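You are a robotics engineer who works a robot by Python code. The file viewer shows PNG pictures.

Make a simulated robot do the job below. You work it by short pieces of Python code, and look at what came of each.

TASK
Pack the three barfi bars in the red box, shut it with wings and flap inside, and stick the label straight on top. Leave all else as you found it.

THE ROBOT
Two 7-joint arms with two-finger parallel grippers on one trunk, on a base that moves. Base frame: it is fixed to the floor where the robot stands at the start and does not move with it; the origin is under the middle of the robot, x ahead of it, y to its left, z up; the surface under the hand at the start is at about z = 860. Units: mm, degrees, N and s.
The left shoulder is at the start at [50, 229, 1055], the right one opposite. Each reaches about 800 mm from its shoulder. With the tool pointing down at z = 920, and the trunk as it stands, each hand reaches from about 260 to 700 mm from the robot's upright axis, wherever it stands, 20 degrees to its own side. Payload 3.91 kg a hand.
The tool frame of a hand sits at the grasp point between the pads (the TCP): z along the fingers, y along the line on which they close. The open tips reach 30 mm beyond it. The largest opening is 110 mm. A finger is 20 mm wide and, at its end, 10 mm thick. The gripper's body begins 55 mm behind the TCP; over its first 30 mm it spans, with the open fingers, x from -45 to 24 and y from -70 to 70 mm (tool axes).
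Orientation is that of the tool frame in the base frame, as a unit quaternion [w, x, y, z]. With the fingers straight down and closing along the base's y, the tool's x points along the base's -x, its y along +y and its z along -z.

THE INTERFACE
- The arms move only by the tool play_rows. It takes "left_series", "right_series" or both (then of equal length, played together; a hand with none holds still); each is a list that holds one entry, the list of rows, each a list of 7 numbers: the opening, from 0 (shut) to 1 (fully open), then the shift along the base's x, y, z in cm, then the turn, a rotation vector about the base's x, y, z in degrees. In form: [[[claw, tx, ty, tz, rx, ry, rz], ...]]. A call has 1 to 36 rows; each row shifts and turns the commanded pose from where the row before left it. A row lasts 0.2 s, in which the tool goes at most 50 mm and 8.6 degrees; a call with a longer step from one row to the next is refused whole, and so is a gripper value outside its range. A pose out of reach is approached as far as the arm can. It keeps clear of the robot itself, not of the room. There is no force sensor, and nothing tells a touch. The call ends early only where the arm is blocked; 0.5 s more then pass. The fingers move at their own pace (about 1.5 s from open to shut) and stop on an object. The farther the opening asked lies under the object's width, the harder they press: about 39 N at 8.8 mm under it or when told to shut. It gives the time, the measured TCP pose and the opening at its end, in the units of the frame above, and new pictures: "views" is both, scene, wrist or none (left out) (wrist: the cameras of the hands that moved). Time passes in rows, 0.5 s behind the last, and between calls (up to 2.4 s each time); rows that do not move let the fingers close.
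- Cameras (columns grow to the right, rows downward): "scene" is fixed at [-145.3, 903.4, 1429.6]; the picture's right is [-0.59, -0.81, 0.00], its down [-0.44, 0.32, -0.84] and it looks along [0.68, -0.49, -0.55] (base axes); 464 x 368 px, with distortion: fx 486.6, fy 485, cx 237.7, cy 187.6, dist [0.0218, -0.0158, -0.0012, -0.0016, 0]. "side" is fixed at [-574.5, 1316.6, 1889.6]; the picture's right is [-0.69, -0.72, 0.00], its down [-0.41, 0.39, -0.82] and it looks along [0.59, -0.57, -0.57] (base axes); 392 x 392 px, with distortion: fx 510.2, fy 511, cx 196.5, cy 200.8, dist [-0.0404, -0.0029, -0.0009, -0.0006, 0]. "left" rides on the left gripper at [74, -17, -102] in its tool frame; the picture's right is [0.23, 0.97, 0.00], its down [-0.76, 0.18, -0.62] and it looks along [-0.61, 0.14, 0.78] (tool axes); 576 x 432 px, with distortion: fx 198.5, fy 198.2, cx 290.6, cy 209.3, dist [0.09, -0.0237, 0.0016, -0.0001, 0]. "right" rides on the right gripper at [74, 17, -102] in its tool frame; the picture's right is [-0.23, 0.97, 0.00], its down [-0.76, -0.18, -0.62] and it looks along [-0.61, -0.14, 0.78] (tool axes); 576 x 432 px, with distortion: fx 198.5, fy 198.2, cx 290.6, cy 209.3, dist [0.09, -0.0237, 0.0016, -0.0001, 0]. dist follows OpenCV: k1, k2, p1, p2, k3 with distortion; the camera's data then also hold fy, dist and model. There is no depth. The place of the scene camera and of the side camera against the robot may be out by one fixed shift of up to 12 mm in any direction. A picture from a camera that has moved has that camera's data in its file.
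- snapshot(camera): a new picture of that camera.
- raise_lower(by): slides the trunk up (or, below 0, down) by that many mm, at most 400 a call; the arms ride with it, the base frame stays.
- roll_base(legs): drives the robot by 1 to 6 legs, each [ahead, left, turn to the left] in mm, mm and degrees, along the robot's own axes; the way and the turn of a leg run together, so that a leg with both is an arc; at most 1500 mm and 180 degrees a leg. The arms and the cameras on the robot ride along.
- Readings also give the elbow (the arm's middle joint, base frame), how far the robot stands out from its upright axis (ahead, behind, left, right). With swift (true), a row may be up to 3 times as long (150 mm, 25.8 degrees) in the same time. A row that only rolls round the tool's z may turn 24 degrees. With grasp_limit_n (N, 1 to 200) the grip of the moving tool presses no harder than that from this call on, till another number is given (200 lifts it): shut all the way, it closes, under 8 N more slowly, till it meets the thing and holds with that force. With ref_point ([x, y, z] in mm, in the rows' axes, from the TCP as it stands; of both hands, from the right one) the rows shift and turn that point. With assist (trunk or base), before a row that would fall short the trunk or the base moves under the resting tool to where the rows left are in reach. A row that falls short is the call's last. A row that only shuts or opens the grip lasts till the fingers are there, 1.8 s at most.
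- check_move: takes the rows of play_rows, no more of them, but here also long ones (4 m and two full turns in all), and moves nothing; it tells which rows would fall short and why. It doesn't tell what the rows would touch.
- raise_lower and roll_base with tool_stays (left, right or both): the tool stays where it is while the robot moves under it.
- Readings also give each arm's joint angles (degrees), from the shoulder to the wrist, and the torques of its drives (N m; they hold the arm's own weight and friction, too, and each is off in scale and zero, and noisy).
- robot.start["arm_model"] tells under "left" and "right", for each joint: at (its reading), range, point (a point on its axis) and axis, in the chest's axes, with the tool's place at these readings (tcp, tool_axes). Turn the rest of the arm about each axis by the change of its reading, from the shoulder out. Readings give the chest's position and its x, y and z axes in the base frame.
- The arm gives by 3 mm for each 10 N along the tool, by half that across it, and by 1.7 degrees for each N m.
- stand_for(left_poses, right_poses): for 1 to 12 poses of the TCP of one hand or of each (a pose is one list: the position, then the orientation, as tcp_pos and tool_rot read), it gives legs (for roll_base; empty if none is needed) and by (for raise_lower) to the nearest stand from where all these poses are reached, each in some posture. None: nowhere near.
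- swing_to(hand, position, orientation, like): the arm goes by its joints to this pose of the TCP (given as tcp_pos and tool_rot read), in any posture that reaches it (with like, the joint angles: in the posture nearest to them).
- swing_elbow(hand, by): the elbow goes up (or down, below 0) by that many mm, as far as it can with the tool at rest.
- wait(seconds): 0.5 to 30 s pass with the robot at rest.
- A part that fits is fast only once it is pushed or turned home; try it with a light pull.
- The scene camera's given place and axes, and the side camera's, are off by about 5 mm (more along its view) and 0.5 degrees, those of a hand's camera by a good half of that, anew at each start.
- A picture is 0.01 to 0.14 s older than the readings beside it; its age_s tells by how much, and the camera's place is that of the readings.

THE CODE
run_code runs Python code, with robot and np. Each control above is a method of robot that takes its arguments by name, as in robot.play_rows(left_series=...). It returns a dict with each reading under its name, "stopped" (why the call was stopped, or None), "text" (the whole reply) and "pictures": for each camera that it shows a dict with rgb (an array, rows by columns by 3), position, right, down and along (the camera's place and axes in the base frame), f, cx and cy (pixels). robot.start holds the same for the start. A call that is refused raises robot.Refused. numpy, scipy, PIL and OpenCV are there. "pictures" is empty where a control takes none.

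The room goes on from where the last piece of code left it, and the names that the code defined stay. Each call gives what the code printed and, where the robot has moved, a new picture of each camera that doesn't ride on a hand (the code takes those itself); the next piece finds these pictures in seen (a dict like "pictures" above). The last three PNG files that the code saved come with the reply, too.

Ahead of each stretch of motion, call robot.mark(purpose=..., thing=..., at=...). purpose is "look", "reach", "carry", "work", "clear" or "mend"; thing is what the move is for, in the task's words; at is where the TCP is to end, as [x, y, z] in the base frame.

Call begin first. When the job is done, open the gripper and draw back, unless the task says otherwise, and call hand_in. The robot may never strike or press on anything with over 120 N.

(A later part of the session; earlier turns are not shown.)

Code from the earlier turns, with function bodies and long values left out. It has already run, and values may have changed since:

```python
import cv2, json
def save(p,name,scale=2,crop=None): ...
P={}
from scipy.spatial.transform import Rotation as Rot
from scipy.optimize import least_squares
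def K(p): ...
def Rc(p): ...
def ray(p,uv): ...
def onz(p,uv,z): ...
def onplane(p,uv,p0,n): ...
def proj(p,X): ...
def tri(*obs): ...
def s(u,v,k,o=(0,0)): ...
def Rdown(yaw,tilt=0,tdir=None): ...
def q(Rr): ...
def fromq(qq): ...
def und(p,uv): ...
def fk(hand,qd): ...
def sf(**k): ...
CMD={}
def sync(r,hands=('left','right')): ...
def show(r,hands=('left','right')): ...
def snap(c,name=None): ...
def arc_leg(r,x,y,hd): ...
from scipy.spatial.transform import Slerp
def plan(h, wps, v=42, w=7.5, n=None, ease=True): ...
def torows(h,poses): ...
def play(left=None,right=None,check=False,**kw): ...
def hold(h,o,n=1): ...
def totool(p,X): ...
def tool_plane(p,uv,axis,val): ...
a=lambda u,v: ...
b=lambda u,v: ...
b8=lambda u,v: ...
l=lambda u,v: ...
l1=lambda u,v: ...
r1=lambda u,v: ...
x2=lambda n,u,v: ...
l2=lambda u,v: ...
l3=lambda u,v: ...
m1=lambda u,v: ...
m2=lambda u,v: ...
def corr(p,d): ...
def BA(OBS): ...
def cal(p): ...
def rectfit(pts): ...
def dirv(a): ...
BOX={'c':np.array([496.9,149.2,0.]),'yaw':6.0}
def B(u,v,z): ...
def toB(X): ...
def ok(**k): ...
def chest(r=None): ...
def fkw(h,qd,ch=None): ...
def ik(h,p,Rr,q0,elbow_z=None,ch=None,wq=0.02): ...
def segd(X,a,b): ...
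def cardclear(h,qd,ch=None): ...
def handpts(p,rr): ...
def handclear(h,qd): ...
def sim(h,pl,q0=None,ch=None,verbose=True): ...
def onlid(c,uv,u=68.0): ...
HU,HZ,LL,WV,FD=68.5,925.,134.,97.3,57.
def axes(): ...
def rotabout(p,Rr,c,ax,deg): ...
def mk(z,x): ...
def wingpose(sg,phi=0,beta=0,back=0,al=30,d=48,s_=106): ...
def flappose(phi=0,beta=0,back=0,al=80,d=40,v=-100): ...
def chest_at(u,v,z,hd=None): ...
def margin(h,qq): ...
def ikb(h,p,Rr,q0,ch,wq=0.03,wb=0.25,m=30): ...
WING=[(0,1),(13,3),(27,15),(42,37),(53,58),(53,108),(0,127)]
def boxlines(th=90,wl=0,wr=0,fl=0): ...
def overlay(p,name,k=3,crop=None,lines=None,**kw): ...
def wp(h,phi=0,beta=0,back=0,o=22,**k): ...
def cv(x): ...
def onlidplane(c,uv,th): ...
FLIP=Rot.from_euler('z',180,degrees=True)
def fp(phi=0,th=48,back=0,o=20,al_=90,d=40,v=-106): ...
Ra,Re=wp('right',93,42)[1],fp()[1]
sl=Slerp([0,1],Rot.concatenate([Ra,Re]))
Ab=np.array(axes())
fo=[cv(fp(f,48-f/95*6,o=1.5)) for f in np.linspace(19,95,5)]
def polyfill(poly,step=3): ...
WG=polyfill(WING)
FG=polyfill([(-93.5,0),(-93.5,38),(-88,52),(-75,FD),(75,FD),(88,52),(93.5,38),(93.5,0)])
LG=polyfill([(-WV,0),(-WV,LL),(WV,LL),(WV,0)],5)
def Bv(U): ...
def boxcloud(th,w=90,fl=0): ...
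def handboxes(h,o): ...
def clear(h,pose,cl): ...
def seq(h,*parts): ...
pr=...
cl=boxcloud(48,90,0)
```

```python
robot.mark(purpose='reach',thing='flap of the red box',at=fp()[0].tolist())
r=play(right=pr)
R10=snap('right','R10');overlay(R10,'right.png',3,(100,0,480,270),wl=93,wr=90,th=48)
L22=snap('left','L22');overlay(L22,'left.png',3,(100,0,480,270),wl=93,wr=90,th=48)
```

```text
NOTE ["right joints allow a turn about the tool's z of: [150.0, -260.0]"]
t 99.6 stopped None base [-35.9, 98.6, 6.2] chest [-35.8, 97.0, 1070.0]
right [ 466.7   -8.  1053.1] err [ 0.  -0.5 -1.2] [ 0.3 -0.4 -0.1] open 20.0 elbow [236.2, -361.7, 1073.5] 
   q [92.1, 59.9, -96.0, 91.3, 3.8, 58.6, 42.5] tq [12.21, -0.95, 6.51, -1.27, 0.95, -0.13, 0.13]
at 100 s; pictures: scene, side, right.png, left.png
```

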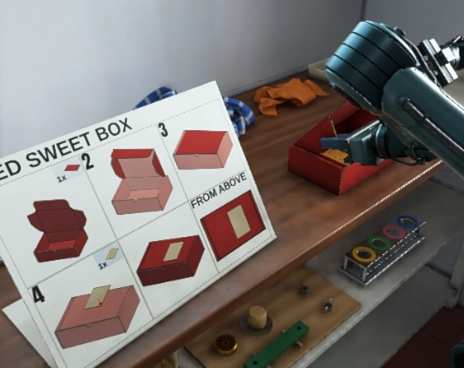

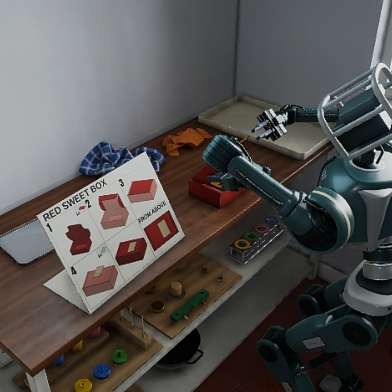

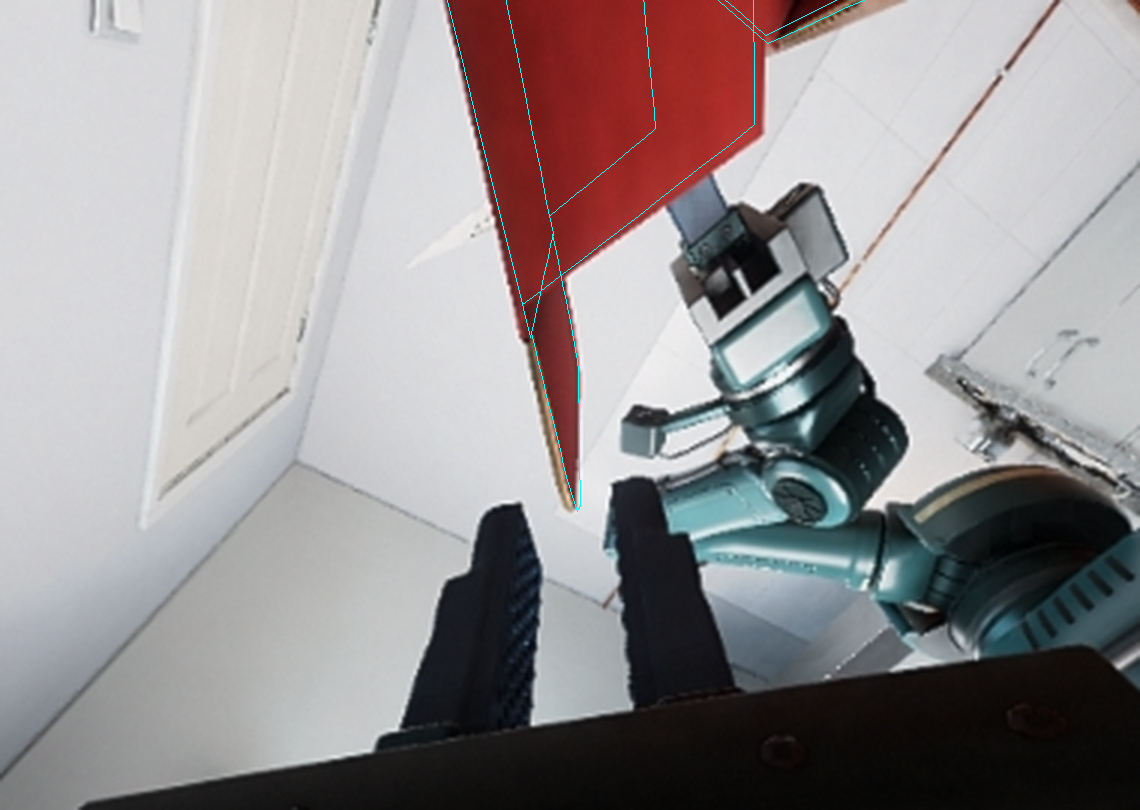

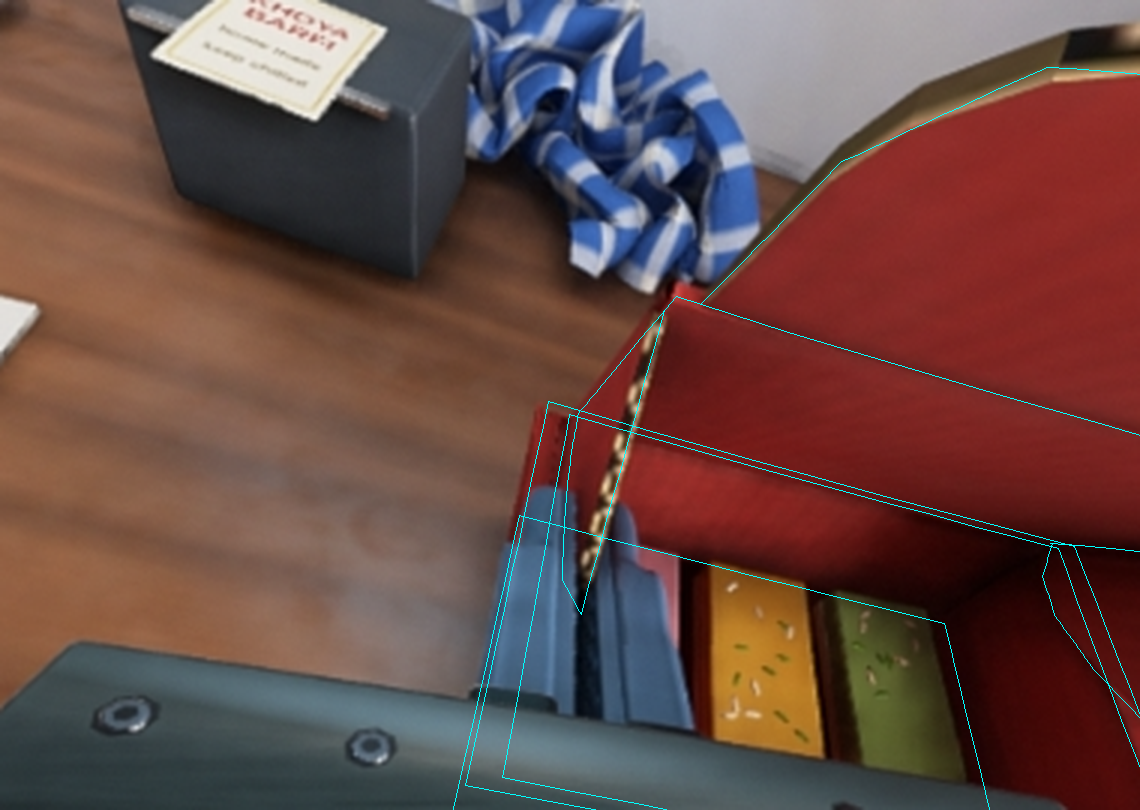

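```python
TH=1.65
def corner(th,ph):
    t=np.radians(th);C=np.array([HU-LL*np.cos(t),HZ+LL*np.sin(t)])
    ld=np.array([np.cos(t),-np.sin(t)]);ln=np.array([np.sin(t),np.cos(t)])
    f=np.radians(th-ph);fd=np.array([-np.cos(f),np.sin(f)]);fn=np.array([np.sin(f),np.cos(f)])
    return C,ld,ln,fd,fn
def forkR(gam):
    eu,ev,ez=axes();g=np.radians(gam);return mk(np.cos(g)*eu-np.sin(g)*ez,-ev)
def fork(th,ph,b=36,gam=75,back=0,v=12,extra=0,du=0):
    C,ld,ln,fd,fn=corner(th,ph);g=np.radians(gam);z=np.array([np.cos(g),-np.sin(g)]);y=np.array([np.sin(g),np.cos(g)])
    F=C+b*fd+TH*fn
    w=((C+TH*ln-F)@ln)/(y@ln);Rr=F+w*y
    F=F-extra*y
    m=(F+Rr)/2-(30+back)*z
    return (B(m[0]+du,v,m[1]),forkR(gam),w+extra)
for a_ in [(44,94),(36,103),(28,107),(24,107),(19,106)]:
    x=fork(*a_);C,ld,ln,fd,fn=corner(*a_);print(a_,toB(x[0]),round(x[2],1),'flap tip',C+FD*fd+TH*fn,'F',C+36*fd+TH*fn)
THF=44
Rl0=wp('left',93,42)[1];Rl1=forkR(75);sl=Slerp([0,1],Rot.concatenate([Rl0,Rl1]));print(np.degrees((Rl1*Rl0.inv()).magnitude()))
l_a=[cv(wp('left',93,42,0,o=14)),cv(wp('left',93,42,18,o=14)),cv(wp('left',93,42,42,o=16)),(B(-82,132,993),sl(0.05),20/110)]
pre=fork(THF,94,back=48,extra=6)
l_all=seq('left',l_a,lambda:plan('left',[(B(-88,150,1015),sl(0.3),35),(B(-75,110,1075),sl(0.65),50),pre],ease=True))
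r_in=[cv(fp(back=26)),cv(fp(back=8)),cv(fp())]
fo=[cv(fp(f,48-f/94*(48-THF),o=1.5)) for f in np.r_[3,np.linspace(10,90,12),94]]
r_all=[cv(fp(o=1.5))]*4+fo
ang=[0]*4+list(np.r_[3,np.linspace(10,90,12),94])
print(len(l_all),len(r_all))
for i,x in enumerate(l_all):
    f=ang[min(i,len(ang)-1)];cl=boxcloud(48-f/94*(48-THF),90,f)
    a_,zm=clear('left',x,cl);b_,zr=clear('right',r_all[min(i,len(r_all)-1)],{k:cl[k] for k in('wings','walls','lid')})
    print(toB(x[0]),round(f),a_[0],zm,'|',b_[0],zr)
ok(left=l_all+[cv(fork(THF,94)),cv(fork(25,107)),cv(fork(18,106))]);ok(right=r_in+fo)
```

```text
(44, 94) [ -38.8   12.  1026.2] 44.0 flap tip [-65.8 975.5] F [-52.3 991.6]
(36, 103) [ -40.2   12.  1006.4] 47.7 flap tip [-63.7 951.9] F [-55.5 971.3]
(28, 107) [-40.2  12.  988.8] 53.6 flap tip [-62.3 932.3] F [-58.3 952.9]
(24, 107) [-39.6  12.  980.5] 58.1 flap tip [-62.5 923.1] F [-59.9 944. ]
(19, 106) [-37.8  12.  970.2] 65.6 flap tip [-62.8 911.8] F [-61.7 932.8]
104.22861834929579
19 18
[-38.7  95.1 971.7] 0 (np.float64(3.0), 'wings', 'f-') 948 | (np.float64(27.4), 'lid', 'f+tip') 953
[-55.4  94.7 978.4] 0 (np.float64(3.0), 'wings', 'f-tip') 955 | (np.float64(27.4), 'lid', 'f+tip') 953
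[-77.7  94.1 987.4] 0 (np.float64(8.7), 'wings', 'f-tip') 964 | (np.float64(27.4), 'lid', 'f+tip') 953
[-82. 132. 993.] 0 (np.float64(19.4), 'wings', 'f+tip') 971 | (np.float64(27.4), 'lid', 'f+tip') 953
[-83.6 136.7 995. ] 3 (np.float64(23.4), 'wings', 'f+tip') 972 | (np.float64(27.3), 'lid', 'f+tip') 953
[ -85.9  143.9 1000.1] 10 (np.float64(29.5), 'wings', 'f+tip') 974 | (np.float64(27.2), 'lid', 'f+tip') 955
[ -87.4  148.2 1006.3] 17 (np.float64(34.5), 'wings', 'f+tip') 978 | (np.float64(27.1), 'lid', 'f+tip') 958
[ -88.   150.  1013.6] 25 (np.float64(38.7), 'wings', 'f+tip') 982 | (np.float64(27.0), 'lid', 'f+tip') 962
[ -87.5  148.5 1023.5] 32 (np.float64(35.0), 'flap', 'f+tip') 989 | (np.float64(27.0), 'lid', 'f+tip') 959
[ -85.6  143.2 1038. ] 39 (np.float64(20.9), 'flap', 'f+tip') 1001 | (np.float64(26.9), 'lid', 'f+tip') 955
[ -82.8  134.9 1053.6] 46 (np.float64(10.8), 'flap', 'f+tip') 1015 | (np.float64(23.7), 'wings', 'f+') 951
[ -79.5  124.8 1066.9] 54 (np.float64(19.8), 'flap', 'f+tip') 1026 | (np.float64(20.1), 'wings', 'f+') 940
[ -76.1  113.8 1074.4] 61 (np.float64(28.9), 'flap', 'f+tip') 1032 | (np.float64(16.2), 'wings', 'f+') 930
[ -72.8  101.9 1075. ] 68 (np.float64(34.8), 'flap', 'f+tip') 1032 | (np.float64(12.3), 'wings', 'f+') 922
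[ -69.3   86.6 1074.9] 75 (np.float64(35.5), 'lid', 'f-tip') 1033 | (np.float64(8.2), 'wings', 'f+') 916
[ -65.3   68.2 1074.6] 83 (np.float64(33.9), 'lid', 'f-tip') 1033 | (np.float64(4.5), 'wings', 'f+') 911
[ -61.1   47.2 1073.9] 90 (np.float64(32.6), 'flap', 'f-tip') 1033 | (np.float64(2.2), 'wings', 'f+') 909
[ -56.5   24.1 1072.7] 94 (np.float64(31.1), 'flap', 'f-tip') 1034 | (np.float64(1.4), 'wings', 'f+tip') 908
[ -54.2   12.  1071.8] 94 (np.float64(30.1), 'flap', 'f-tip') 1034 | (np.float64(1.4), 'wings', 'f+tip') 908
22 rows: every row is in reach
17 rows: every row is in reach
at 100 s; pictures: scene, side
```

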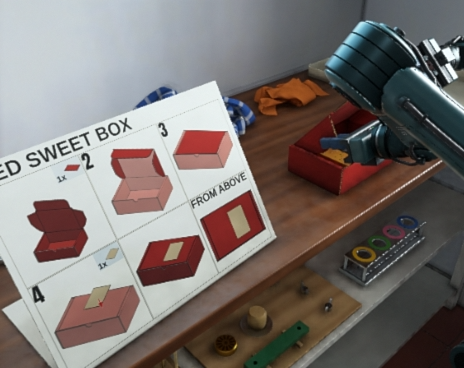

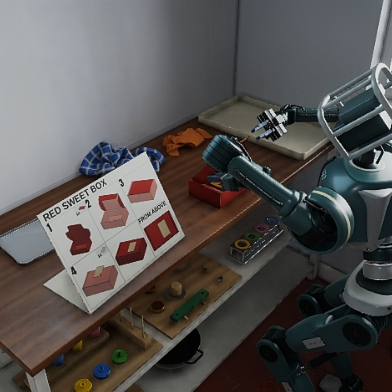

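```python
r_in=[cv(fp(back=28)),cv(fp(back=9)),cv(fp(back=2)),cv(fp(back=2,o=1.5))]
r=play(right=r_in,grasp_limit_n=8)
R11=snap('right','R11');overlay(R11,'right.png',3,(100,0,480,270),wl=93,wr=90,th=48)
```

```text
NOTE ["right joints allow a turn about the tool's z of: [150.0, -260.0]"]
t 102.6 stopped None base [-35.9, 98.6, 6.2] chest [-35.8, 97.0, 1069.7]
right [ 463.6   35.5 1052.5] err [ 1.5 -0.7 -1.8] [ 0.1 -0.1 -0.1] open 2.4 elbow [259.0, -345.2, 1077.8] 
   q [92.7, 55.5, -96.8, 93.8, 5.1, 51.7, 41.7] tq [11.28, -0.85, 6.26, -0.69, 0.39, 0.16, 0.11]
at 103 s; pictures: scene, side, right.png
```

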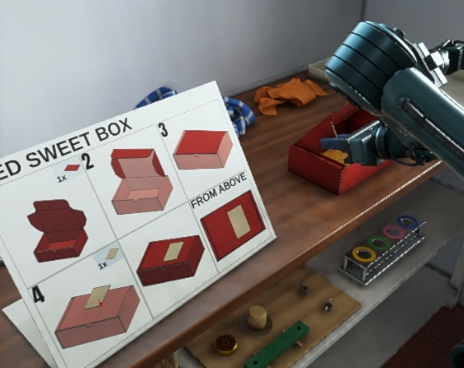

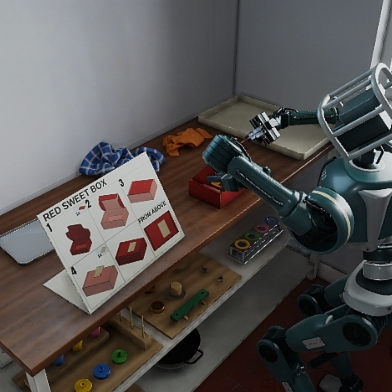

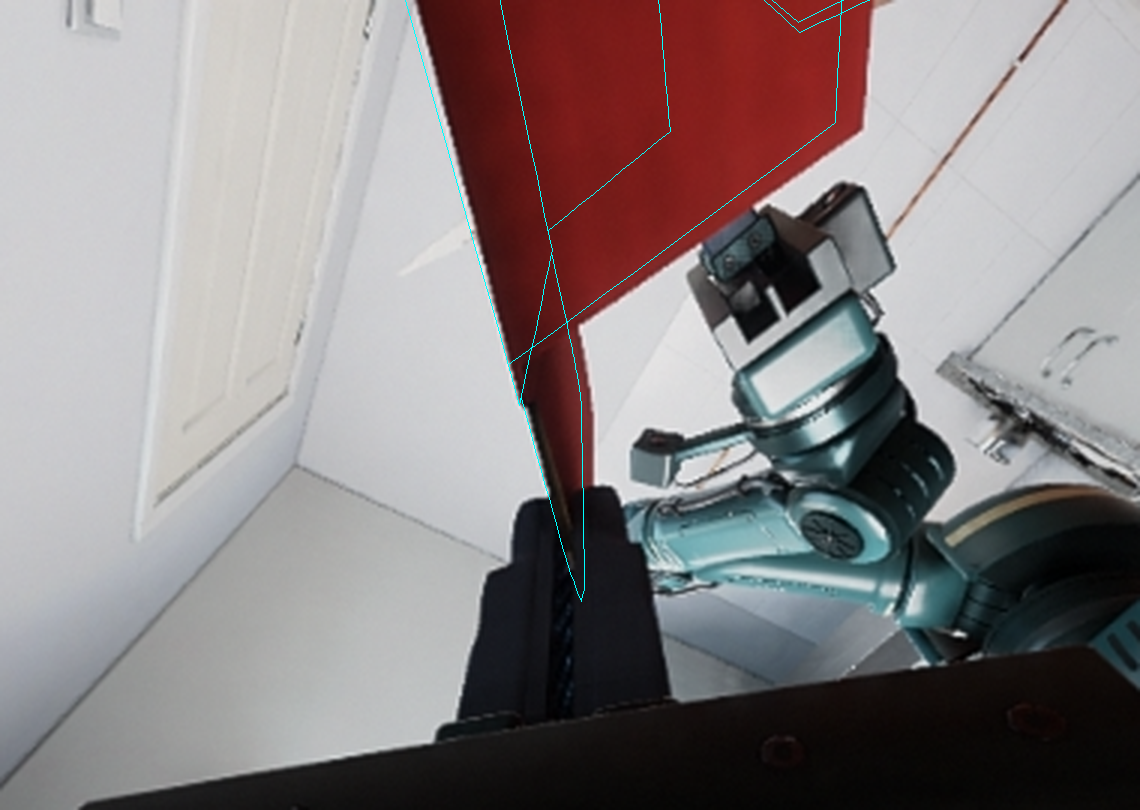

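```python
PHF=92
pre=fork(THF,PHF,back=45,extra=8)
l_all=seq('left',l_a,lambda:plan('left',[(B(-90,152,1015),sl(0.3),35),(B(-77,122,1078),sl(0.65),50),pre],ease=True))
ang=[0]*4+list(np.r_[3,np.linspace(10,88,12),PHF])
r_all=[cv(fp(f,48-f/PHF*(48-THF),back=2,o=1.5)) for f in ang]
for i,x in enumerate(l_all):
    f=ang[min(i,len(ang)-1)];a_,zm=clear('left',x,boxcloud(48-f/94*(48-THF),90,f));print(a_[0][0],end=' ')
assert ok(left=l_all,right=r_all)
robot.mark(purpose='work',thing='flap of the red box',at=r_all[-1][0].tolist())
r=play(left=l_all,right=r_all)
R12=snap('right','R12');overlay(R12,'right.png',3,(100,0,480,270),wl=90,wr=90,th=THF,fl=PHF)
L23=snap('left','L23');overlay(L23,'left.png',3,(100,0,480,270),wl=90,wr=90,th=THF,fl=PHF)
overlay(snap('scene','S4'),'b.png',6,(250,20,440,210),wl=90,wr=90,th=THF,fl=PHF)
```

```text
3.0 3.0 8.7 19.4 23.7 30.7 36.5 41.2 37.5 24.6 17.4 25.5 34.5 39.0 40.9 36.5 33.8 30.2 27.9 19 rows: every row is in reach
NOTE ["left joints allow a turn about the tool's z of: [150.0, -220.0]", "right joints allow a turn about the tool's z of: [260.0, -150.0]"]
t 107.4 stopped None base [-35.9, 98.6, 6.2] chest [-36.3, 95.5, 1071.7]
left [ 439.8  156.1 1068.4] err [-1.   1.4 -1.1] [ 0.2 -0.1 -0. ] open 51.6 elbow [217.3, 396.5, 1265.5] 
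   q [130.1, 11.5, -109.6, 85.2, -64.1, 79.1, -23.3] tq [12.77, 1.14, 5.31, -3.13, -0.09, 0.06, 0.02]
right [456.2  36.3 986.2] err [ 0.8  0.8 -2.2] [0.3 0.2 0.2] open 2.7 elbow [245.8, -343.9, 1002.7] 
   q [68.4, 54.6, -75.5, 93.2, -10.1, 52.8, -51.4] tq [12.7, 2.15, 6.36, -0.83, 0.45, -0.3, 0.03]
at 107 s; pictures: scene, side, right.png, left.png, b.png
```

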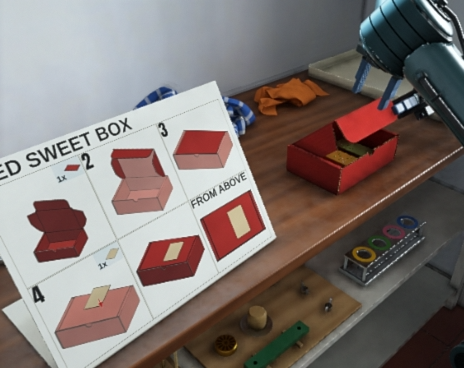

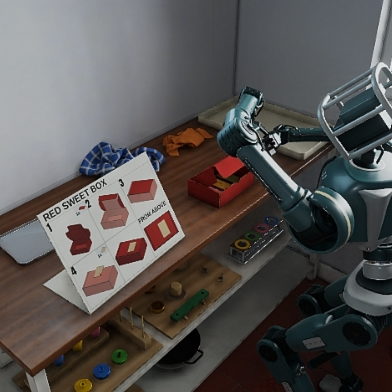

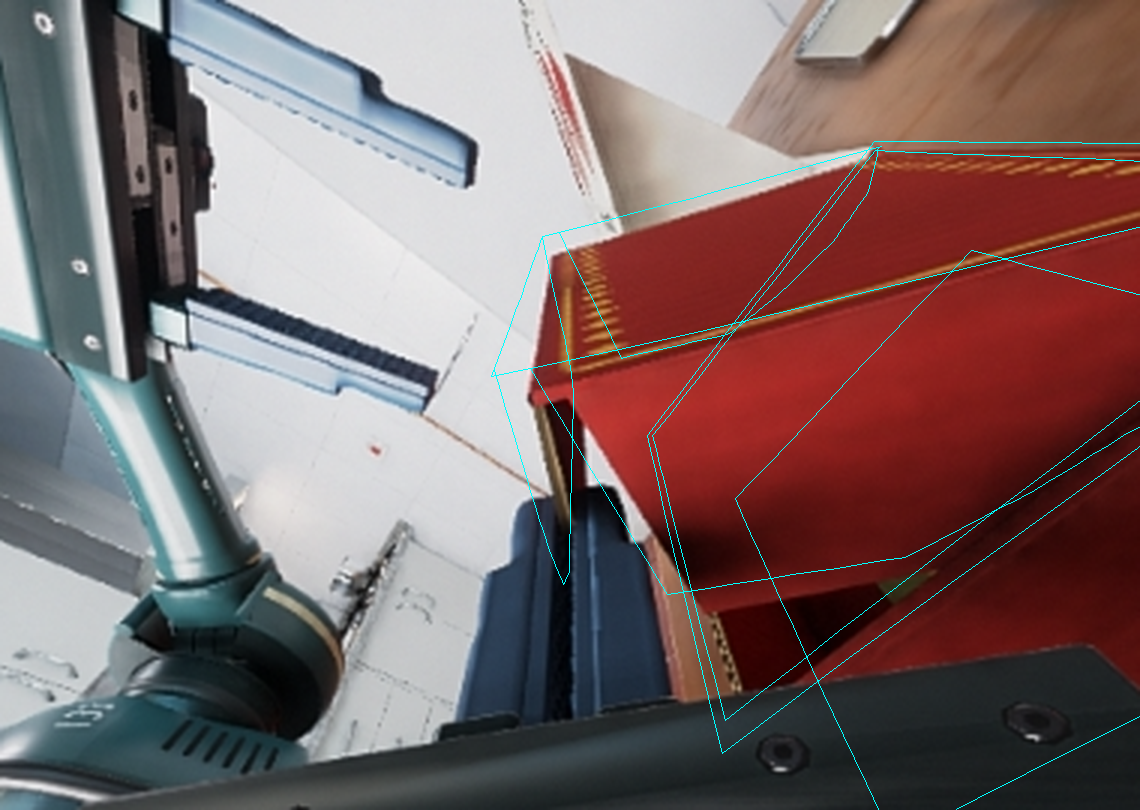

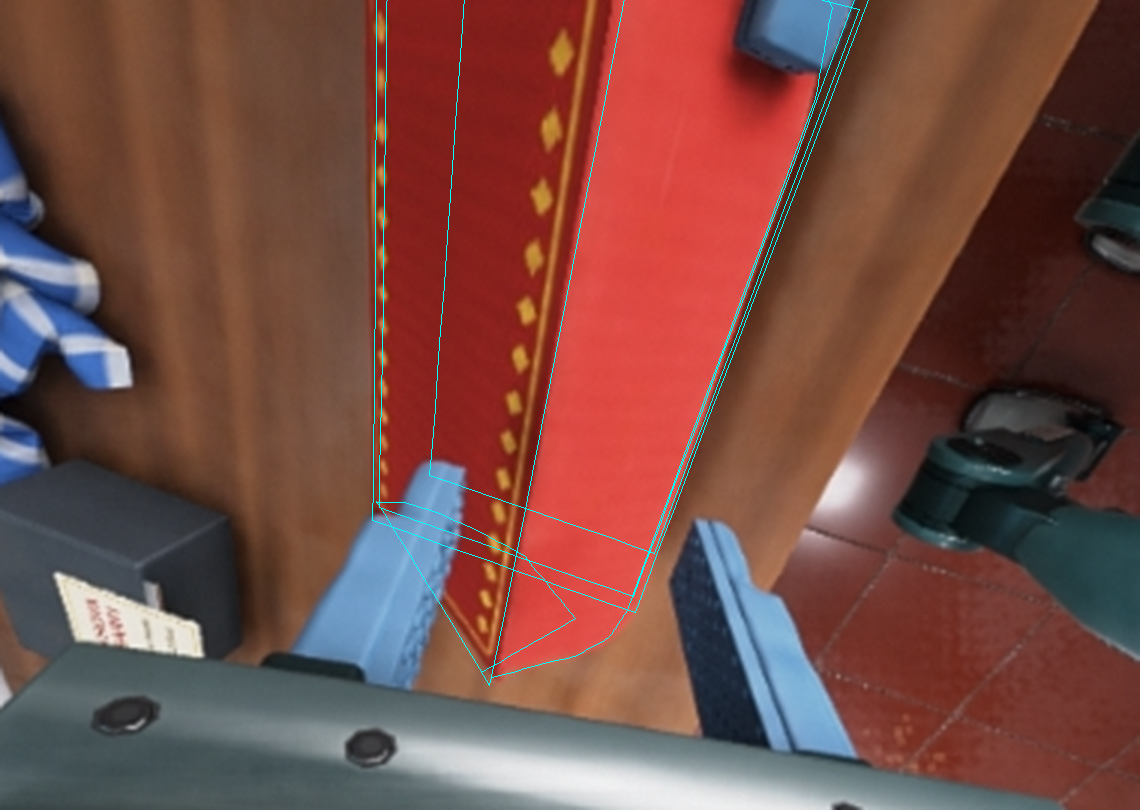

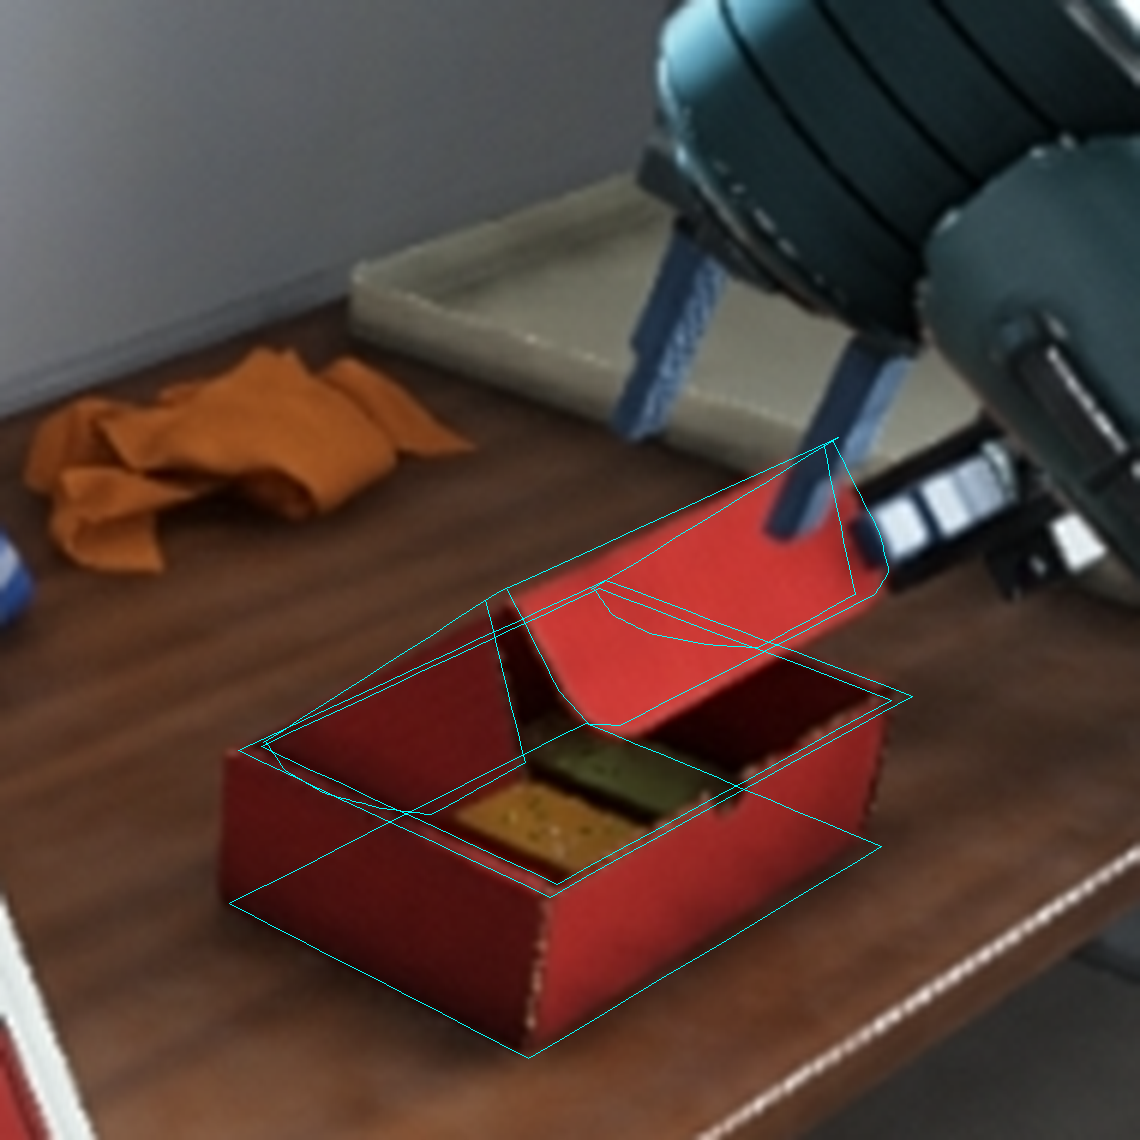

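```python
S4=P['S4']
save(S4,'a.png',10,(280,90,410,200))
save(L23,'b.png',6,(200,0,400,240))
save(R12,'c.png',6,(260,30,480,250))
```

```text
at 107 s; pictures: a.png, b.png, c.png
```

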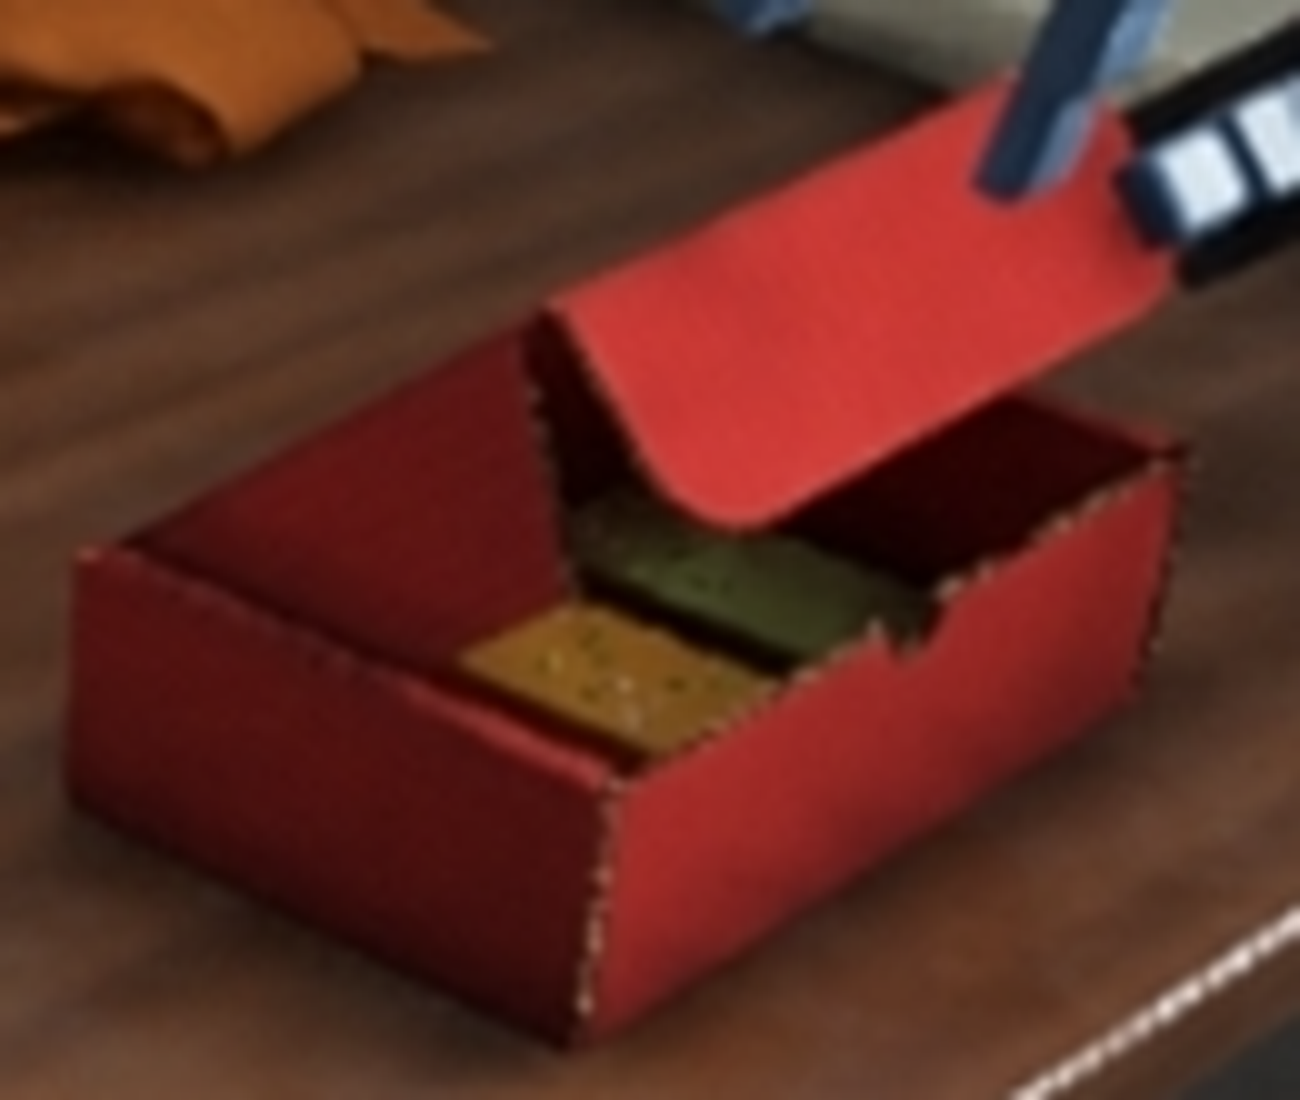

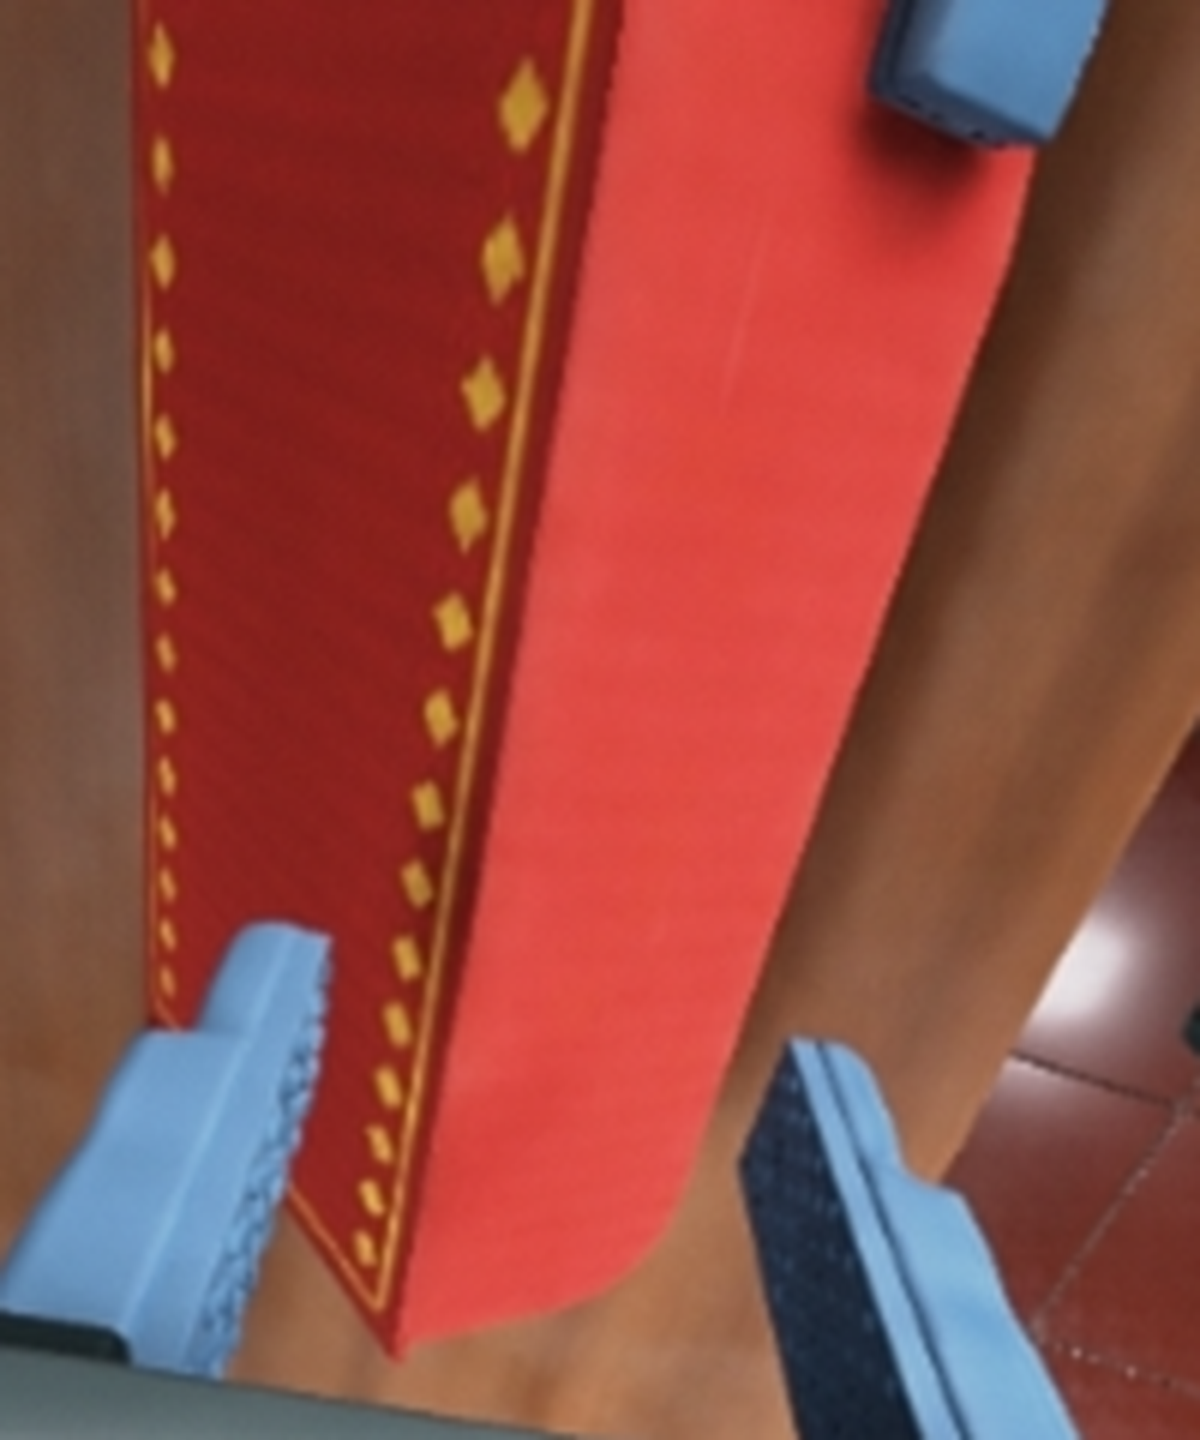

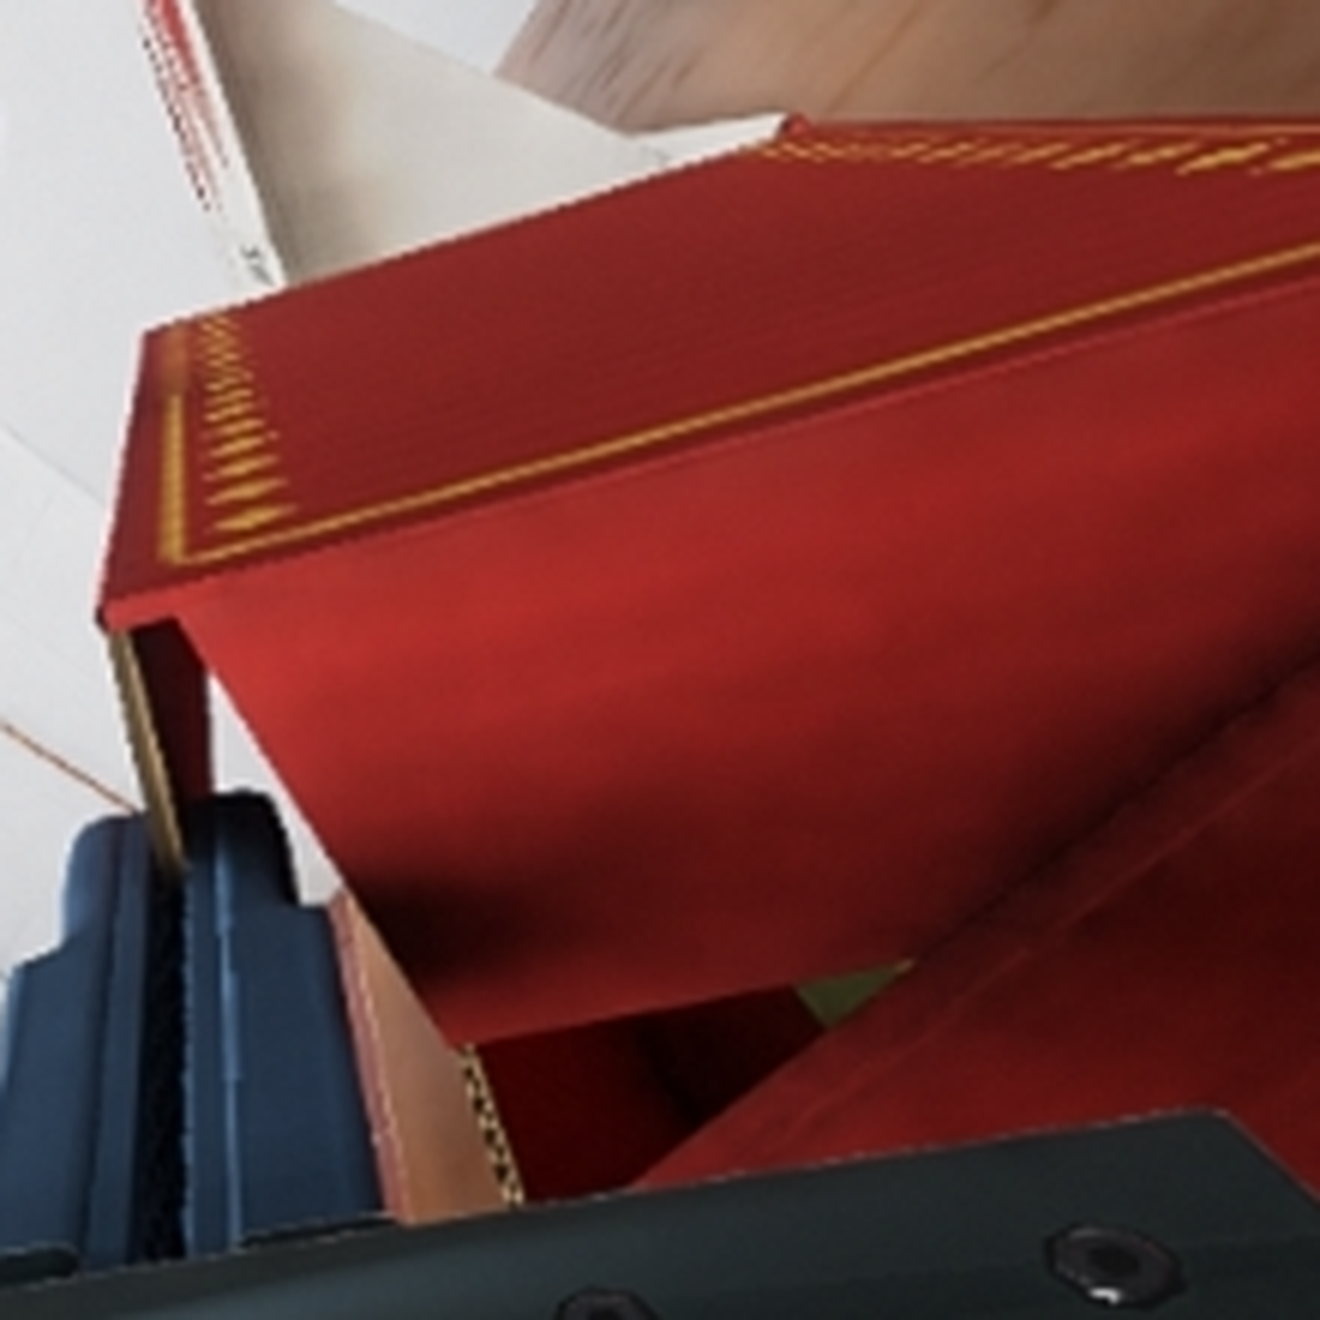

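```python
def mpt(kind,a_,b_,th,ph,n=0,LL_=None):
    # lid: (v,s), flap: (v,d), n = offset outward
    LL_=LL_ or LL;t=np.radians(th);H=np.array([HU,0,HZ]);sd_=np.array([-np.cos(t),0,np.sin(t)]);no=np.array([np.sin(t),0,np.cos(t)]);V=np.array([0,1.,0])
    if kind=='lid': return H+a_*V+b_*sd_+n*no
    f=np.radians(th-ph);fd=np.array([-np.cos(f),0,np.sin(f)]);fn=np.array([np.sin(f),0,np.cos(f)])
    if kind=='flap': return H+LL_*sd_+a_*V+b_*fd+n*fn
    if kind=='cr': return H+LL_*sd_+a_*V+1.3*(no+fn)
def fitbox(obs,th0,ph0,fixph=False):
    def W(x,U):
        Q=Rot.from_euler('z',x[2],degrees=True);return Bv(Q.apply(U)+[x[0],x[1],0])
    def f(x):
        res=[]
        for p,uv,g,sig in obs:
            c=cal(p);U=np.atleast_2d(g(x[3],x[4],x[5],x[6]));X=W(x,U)
            if len(X)==1: res+=list((proj(c,X)[0]-uv)/sig)
            else:
                n=np.cross(X[0]-c['position'],X[1]-c['position']);n/=np.linalg.norm(n);res.append(n@ray(c,uv)*c['f']/sig)
        return np.r_[res,(x[5]-LL)/1.0,(x[6]-FD)/1.0,(x[4]-ph0)/(0.01 if fixph else 50),(x[3]-th0)/50]
    so=least_squares(f,[0,0,0,th0,ph0,LL,FD],loss='soft_l1');print('fit',so.x,'res',so.fun[:-4]);return so.x
fix=lambda *U:(lambda th,ph,L_,D_:np.array(U,float))
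crease=lambda th,ph,L_,D_:np.array([mpt('cr',v,0,th,ph,LL_=L_) for v in(-90,90)])
tipedge=lambda th,ph,L_,D_:np.array([mpt('flap',v,D_,th,ph,1.65,L_) for v in(-70,70)])
crend=lambda v:(lambda th,ph,L_,D_:mpt('cr',v,0,th,ph,LL_=L_))
lidside=lambda v:(lambda th,ph,L_,D_:np.array([mpt('lid',v,s_,th,ph,1.5) for s_ in(0,130)]))
backedge=fix((70,-90,926),(70,90,926))
frontrim=fix((-68.8,-90,925),(-68.8,90,925))
sa=lambda u,v:s(u,v,10,(280,90));la=lambda u,v:s(u,v,6,(200,0));ra=lambda u,v:s(u,v,6,(260,30))
obs=[(S4,sa(618,785),fix((-69.5,108,925)),.5),(S4,sa(574,1052),fix((-70.5,108.7,862)),.7),(S4,sa(1188,450),fix((-69.5,-108,925)),.5),(S4,sa(68,803),fix((70.3,108.7,862)),.7),(S4,sa(76,552),fix((70.3,108.7,925)),.6),
(S4,sa(556,302),crend(94),.7),(S4,sa(800,180),crease,.6),(S4,sa(900,458),tipedge,.6),(S4,sa(1100,337),tipedge,.6),
(L23,la(622,20),crease,1),(L23,la(512,680),crease,1),(L23,la(398,1362),crend(98.5),1),(L23,la(1000,280),tipedge,1),(L23,la(722,1080),tipedge,1),(L23,la(133,50),backedge,.7),(L23,la(145,900),backedge,.7),
(R12,ra(145,331),crend(98.5),1.5),(R12,ra(100,608),crend(-98.5),2),(R12,ra(500,223),lidside(98.5),1.5),(R12,ra(700,456),lidside(-98.5),2),(R12,ra(790,115),fix((70.3,108.7,925)),1),(R12,ra(470,1060),frontrim,1.5),(R12,ra(515,1195),frontrim,1.5)]
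x=fitbox(obs,43,88)
```

```text
fit [  4.2   0.7   1.8  40.7  87.2 132.   57.1] res [-0.4  0.5  1.4 -0.1  0.1 -0.6  0.5 -0.2  1.7  0.3 -0.7  0.9  0.8 -0.7  0.5  0.6  0.9  0.6 -0.2 -0.3  0.3 -2.8 -1.4 -0.6 -1.1 -0.6 -2.4 -1.5 -3.4
 -0.4 -2.9  0.8  0.8]
at 107 s; pictures: none, as the robot has not moved
```

```python
BOX['c']=B(x[0],x[1],0);BOX['yaw']+=x[2];LL=132.5
LG=polyfill([(-WV,0),(-WV,LL),(WV,LL),(WV,0)],5)
th0,ph0=40.7,87.2
def fk_(th,ph,**k):
    p,rr,o=fork(th,ph,v=5,**k);return (p+[0.8,-1,1.0],rr,o)
pl=plan('left',[fk_(th0,ph0,back=12,extra=4),fk_(th0,ph0)],v=16)
pl+=[pl[-1]]
pR,RR,_=CMD['right'];zR=RR.apply([0,0,1])
n=len(pl)
pr=[(pR,RR,1.5/110)]*n+[(pR,RR,9/110),(pR-12*zR,RR,9/110),(pR-32*zR,RR,9/110),(pR-42*zR,RR,9/110)]
assert ok(left=pl,right=pr)
robot.mark(purpose='work',thing='flap of the red box',at=fk_(19,104)[0].tolist())
r=play(left=pl,right=pr)
def look(th,ph,tag):
    overlay(snap('right','R'+tag),'right.png',3,(150,0,530,270),wl=90,wr=90,th=th,fl=ph)
    overlay(snap('left','L'+tag),'left.png',3,(100,0,480,270),wl=90,wr=90,th=th,fl=ph)
    overlay(snap('scene','S'+tag),'b.png',9,(280,80,420,200),wl=90,wr=90,th=th,fl=ph)
look(th0,ph0,'30')
```

```text
10 rows: every row is in reach
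NOTE ["left joints allow a turn about the tool's z of: [150.0, -210.0]", "right joints allow a turn about the tool's z of: [260.0, -150.0]"]
t 110.2 stopped None base [-35.9, 98.6, 6.2] chest [-36.9, 97.5, 1070.3]
left [ 455.5  148.4 1021.8] err [-2.4  0.7 -0.5] [ 0.2 -0.1 -0. ] open 47.6 elbow [235.6, 385.4, 1246.1] 
   q [126.0, 8.9, -113.0, 84.5, -66.8, 74.4, -20.5] tq [12.53, 1.77, 4.38, -2.81, -0.42, 0.01, 0.03]
right [460.5  -5.8 988.4] err [0.7 0.4 0. ] [-0.1 -0.2  0.1] open 9.2 elbow [231.9, -360.2, 1010.7] 
   q [67.9, 58.4, -74.1, 90.8, -9.8, 59.0, -51.7] tq [12.72, 1.35, 6.74, -0.27, 0.87, -0.06, 0.07]
at 110 s; pictures: scene, side, right.png, left.png, b.png
```

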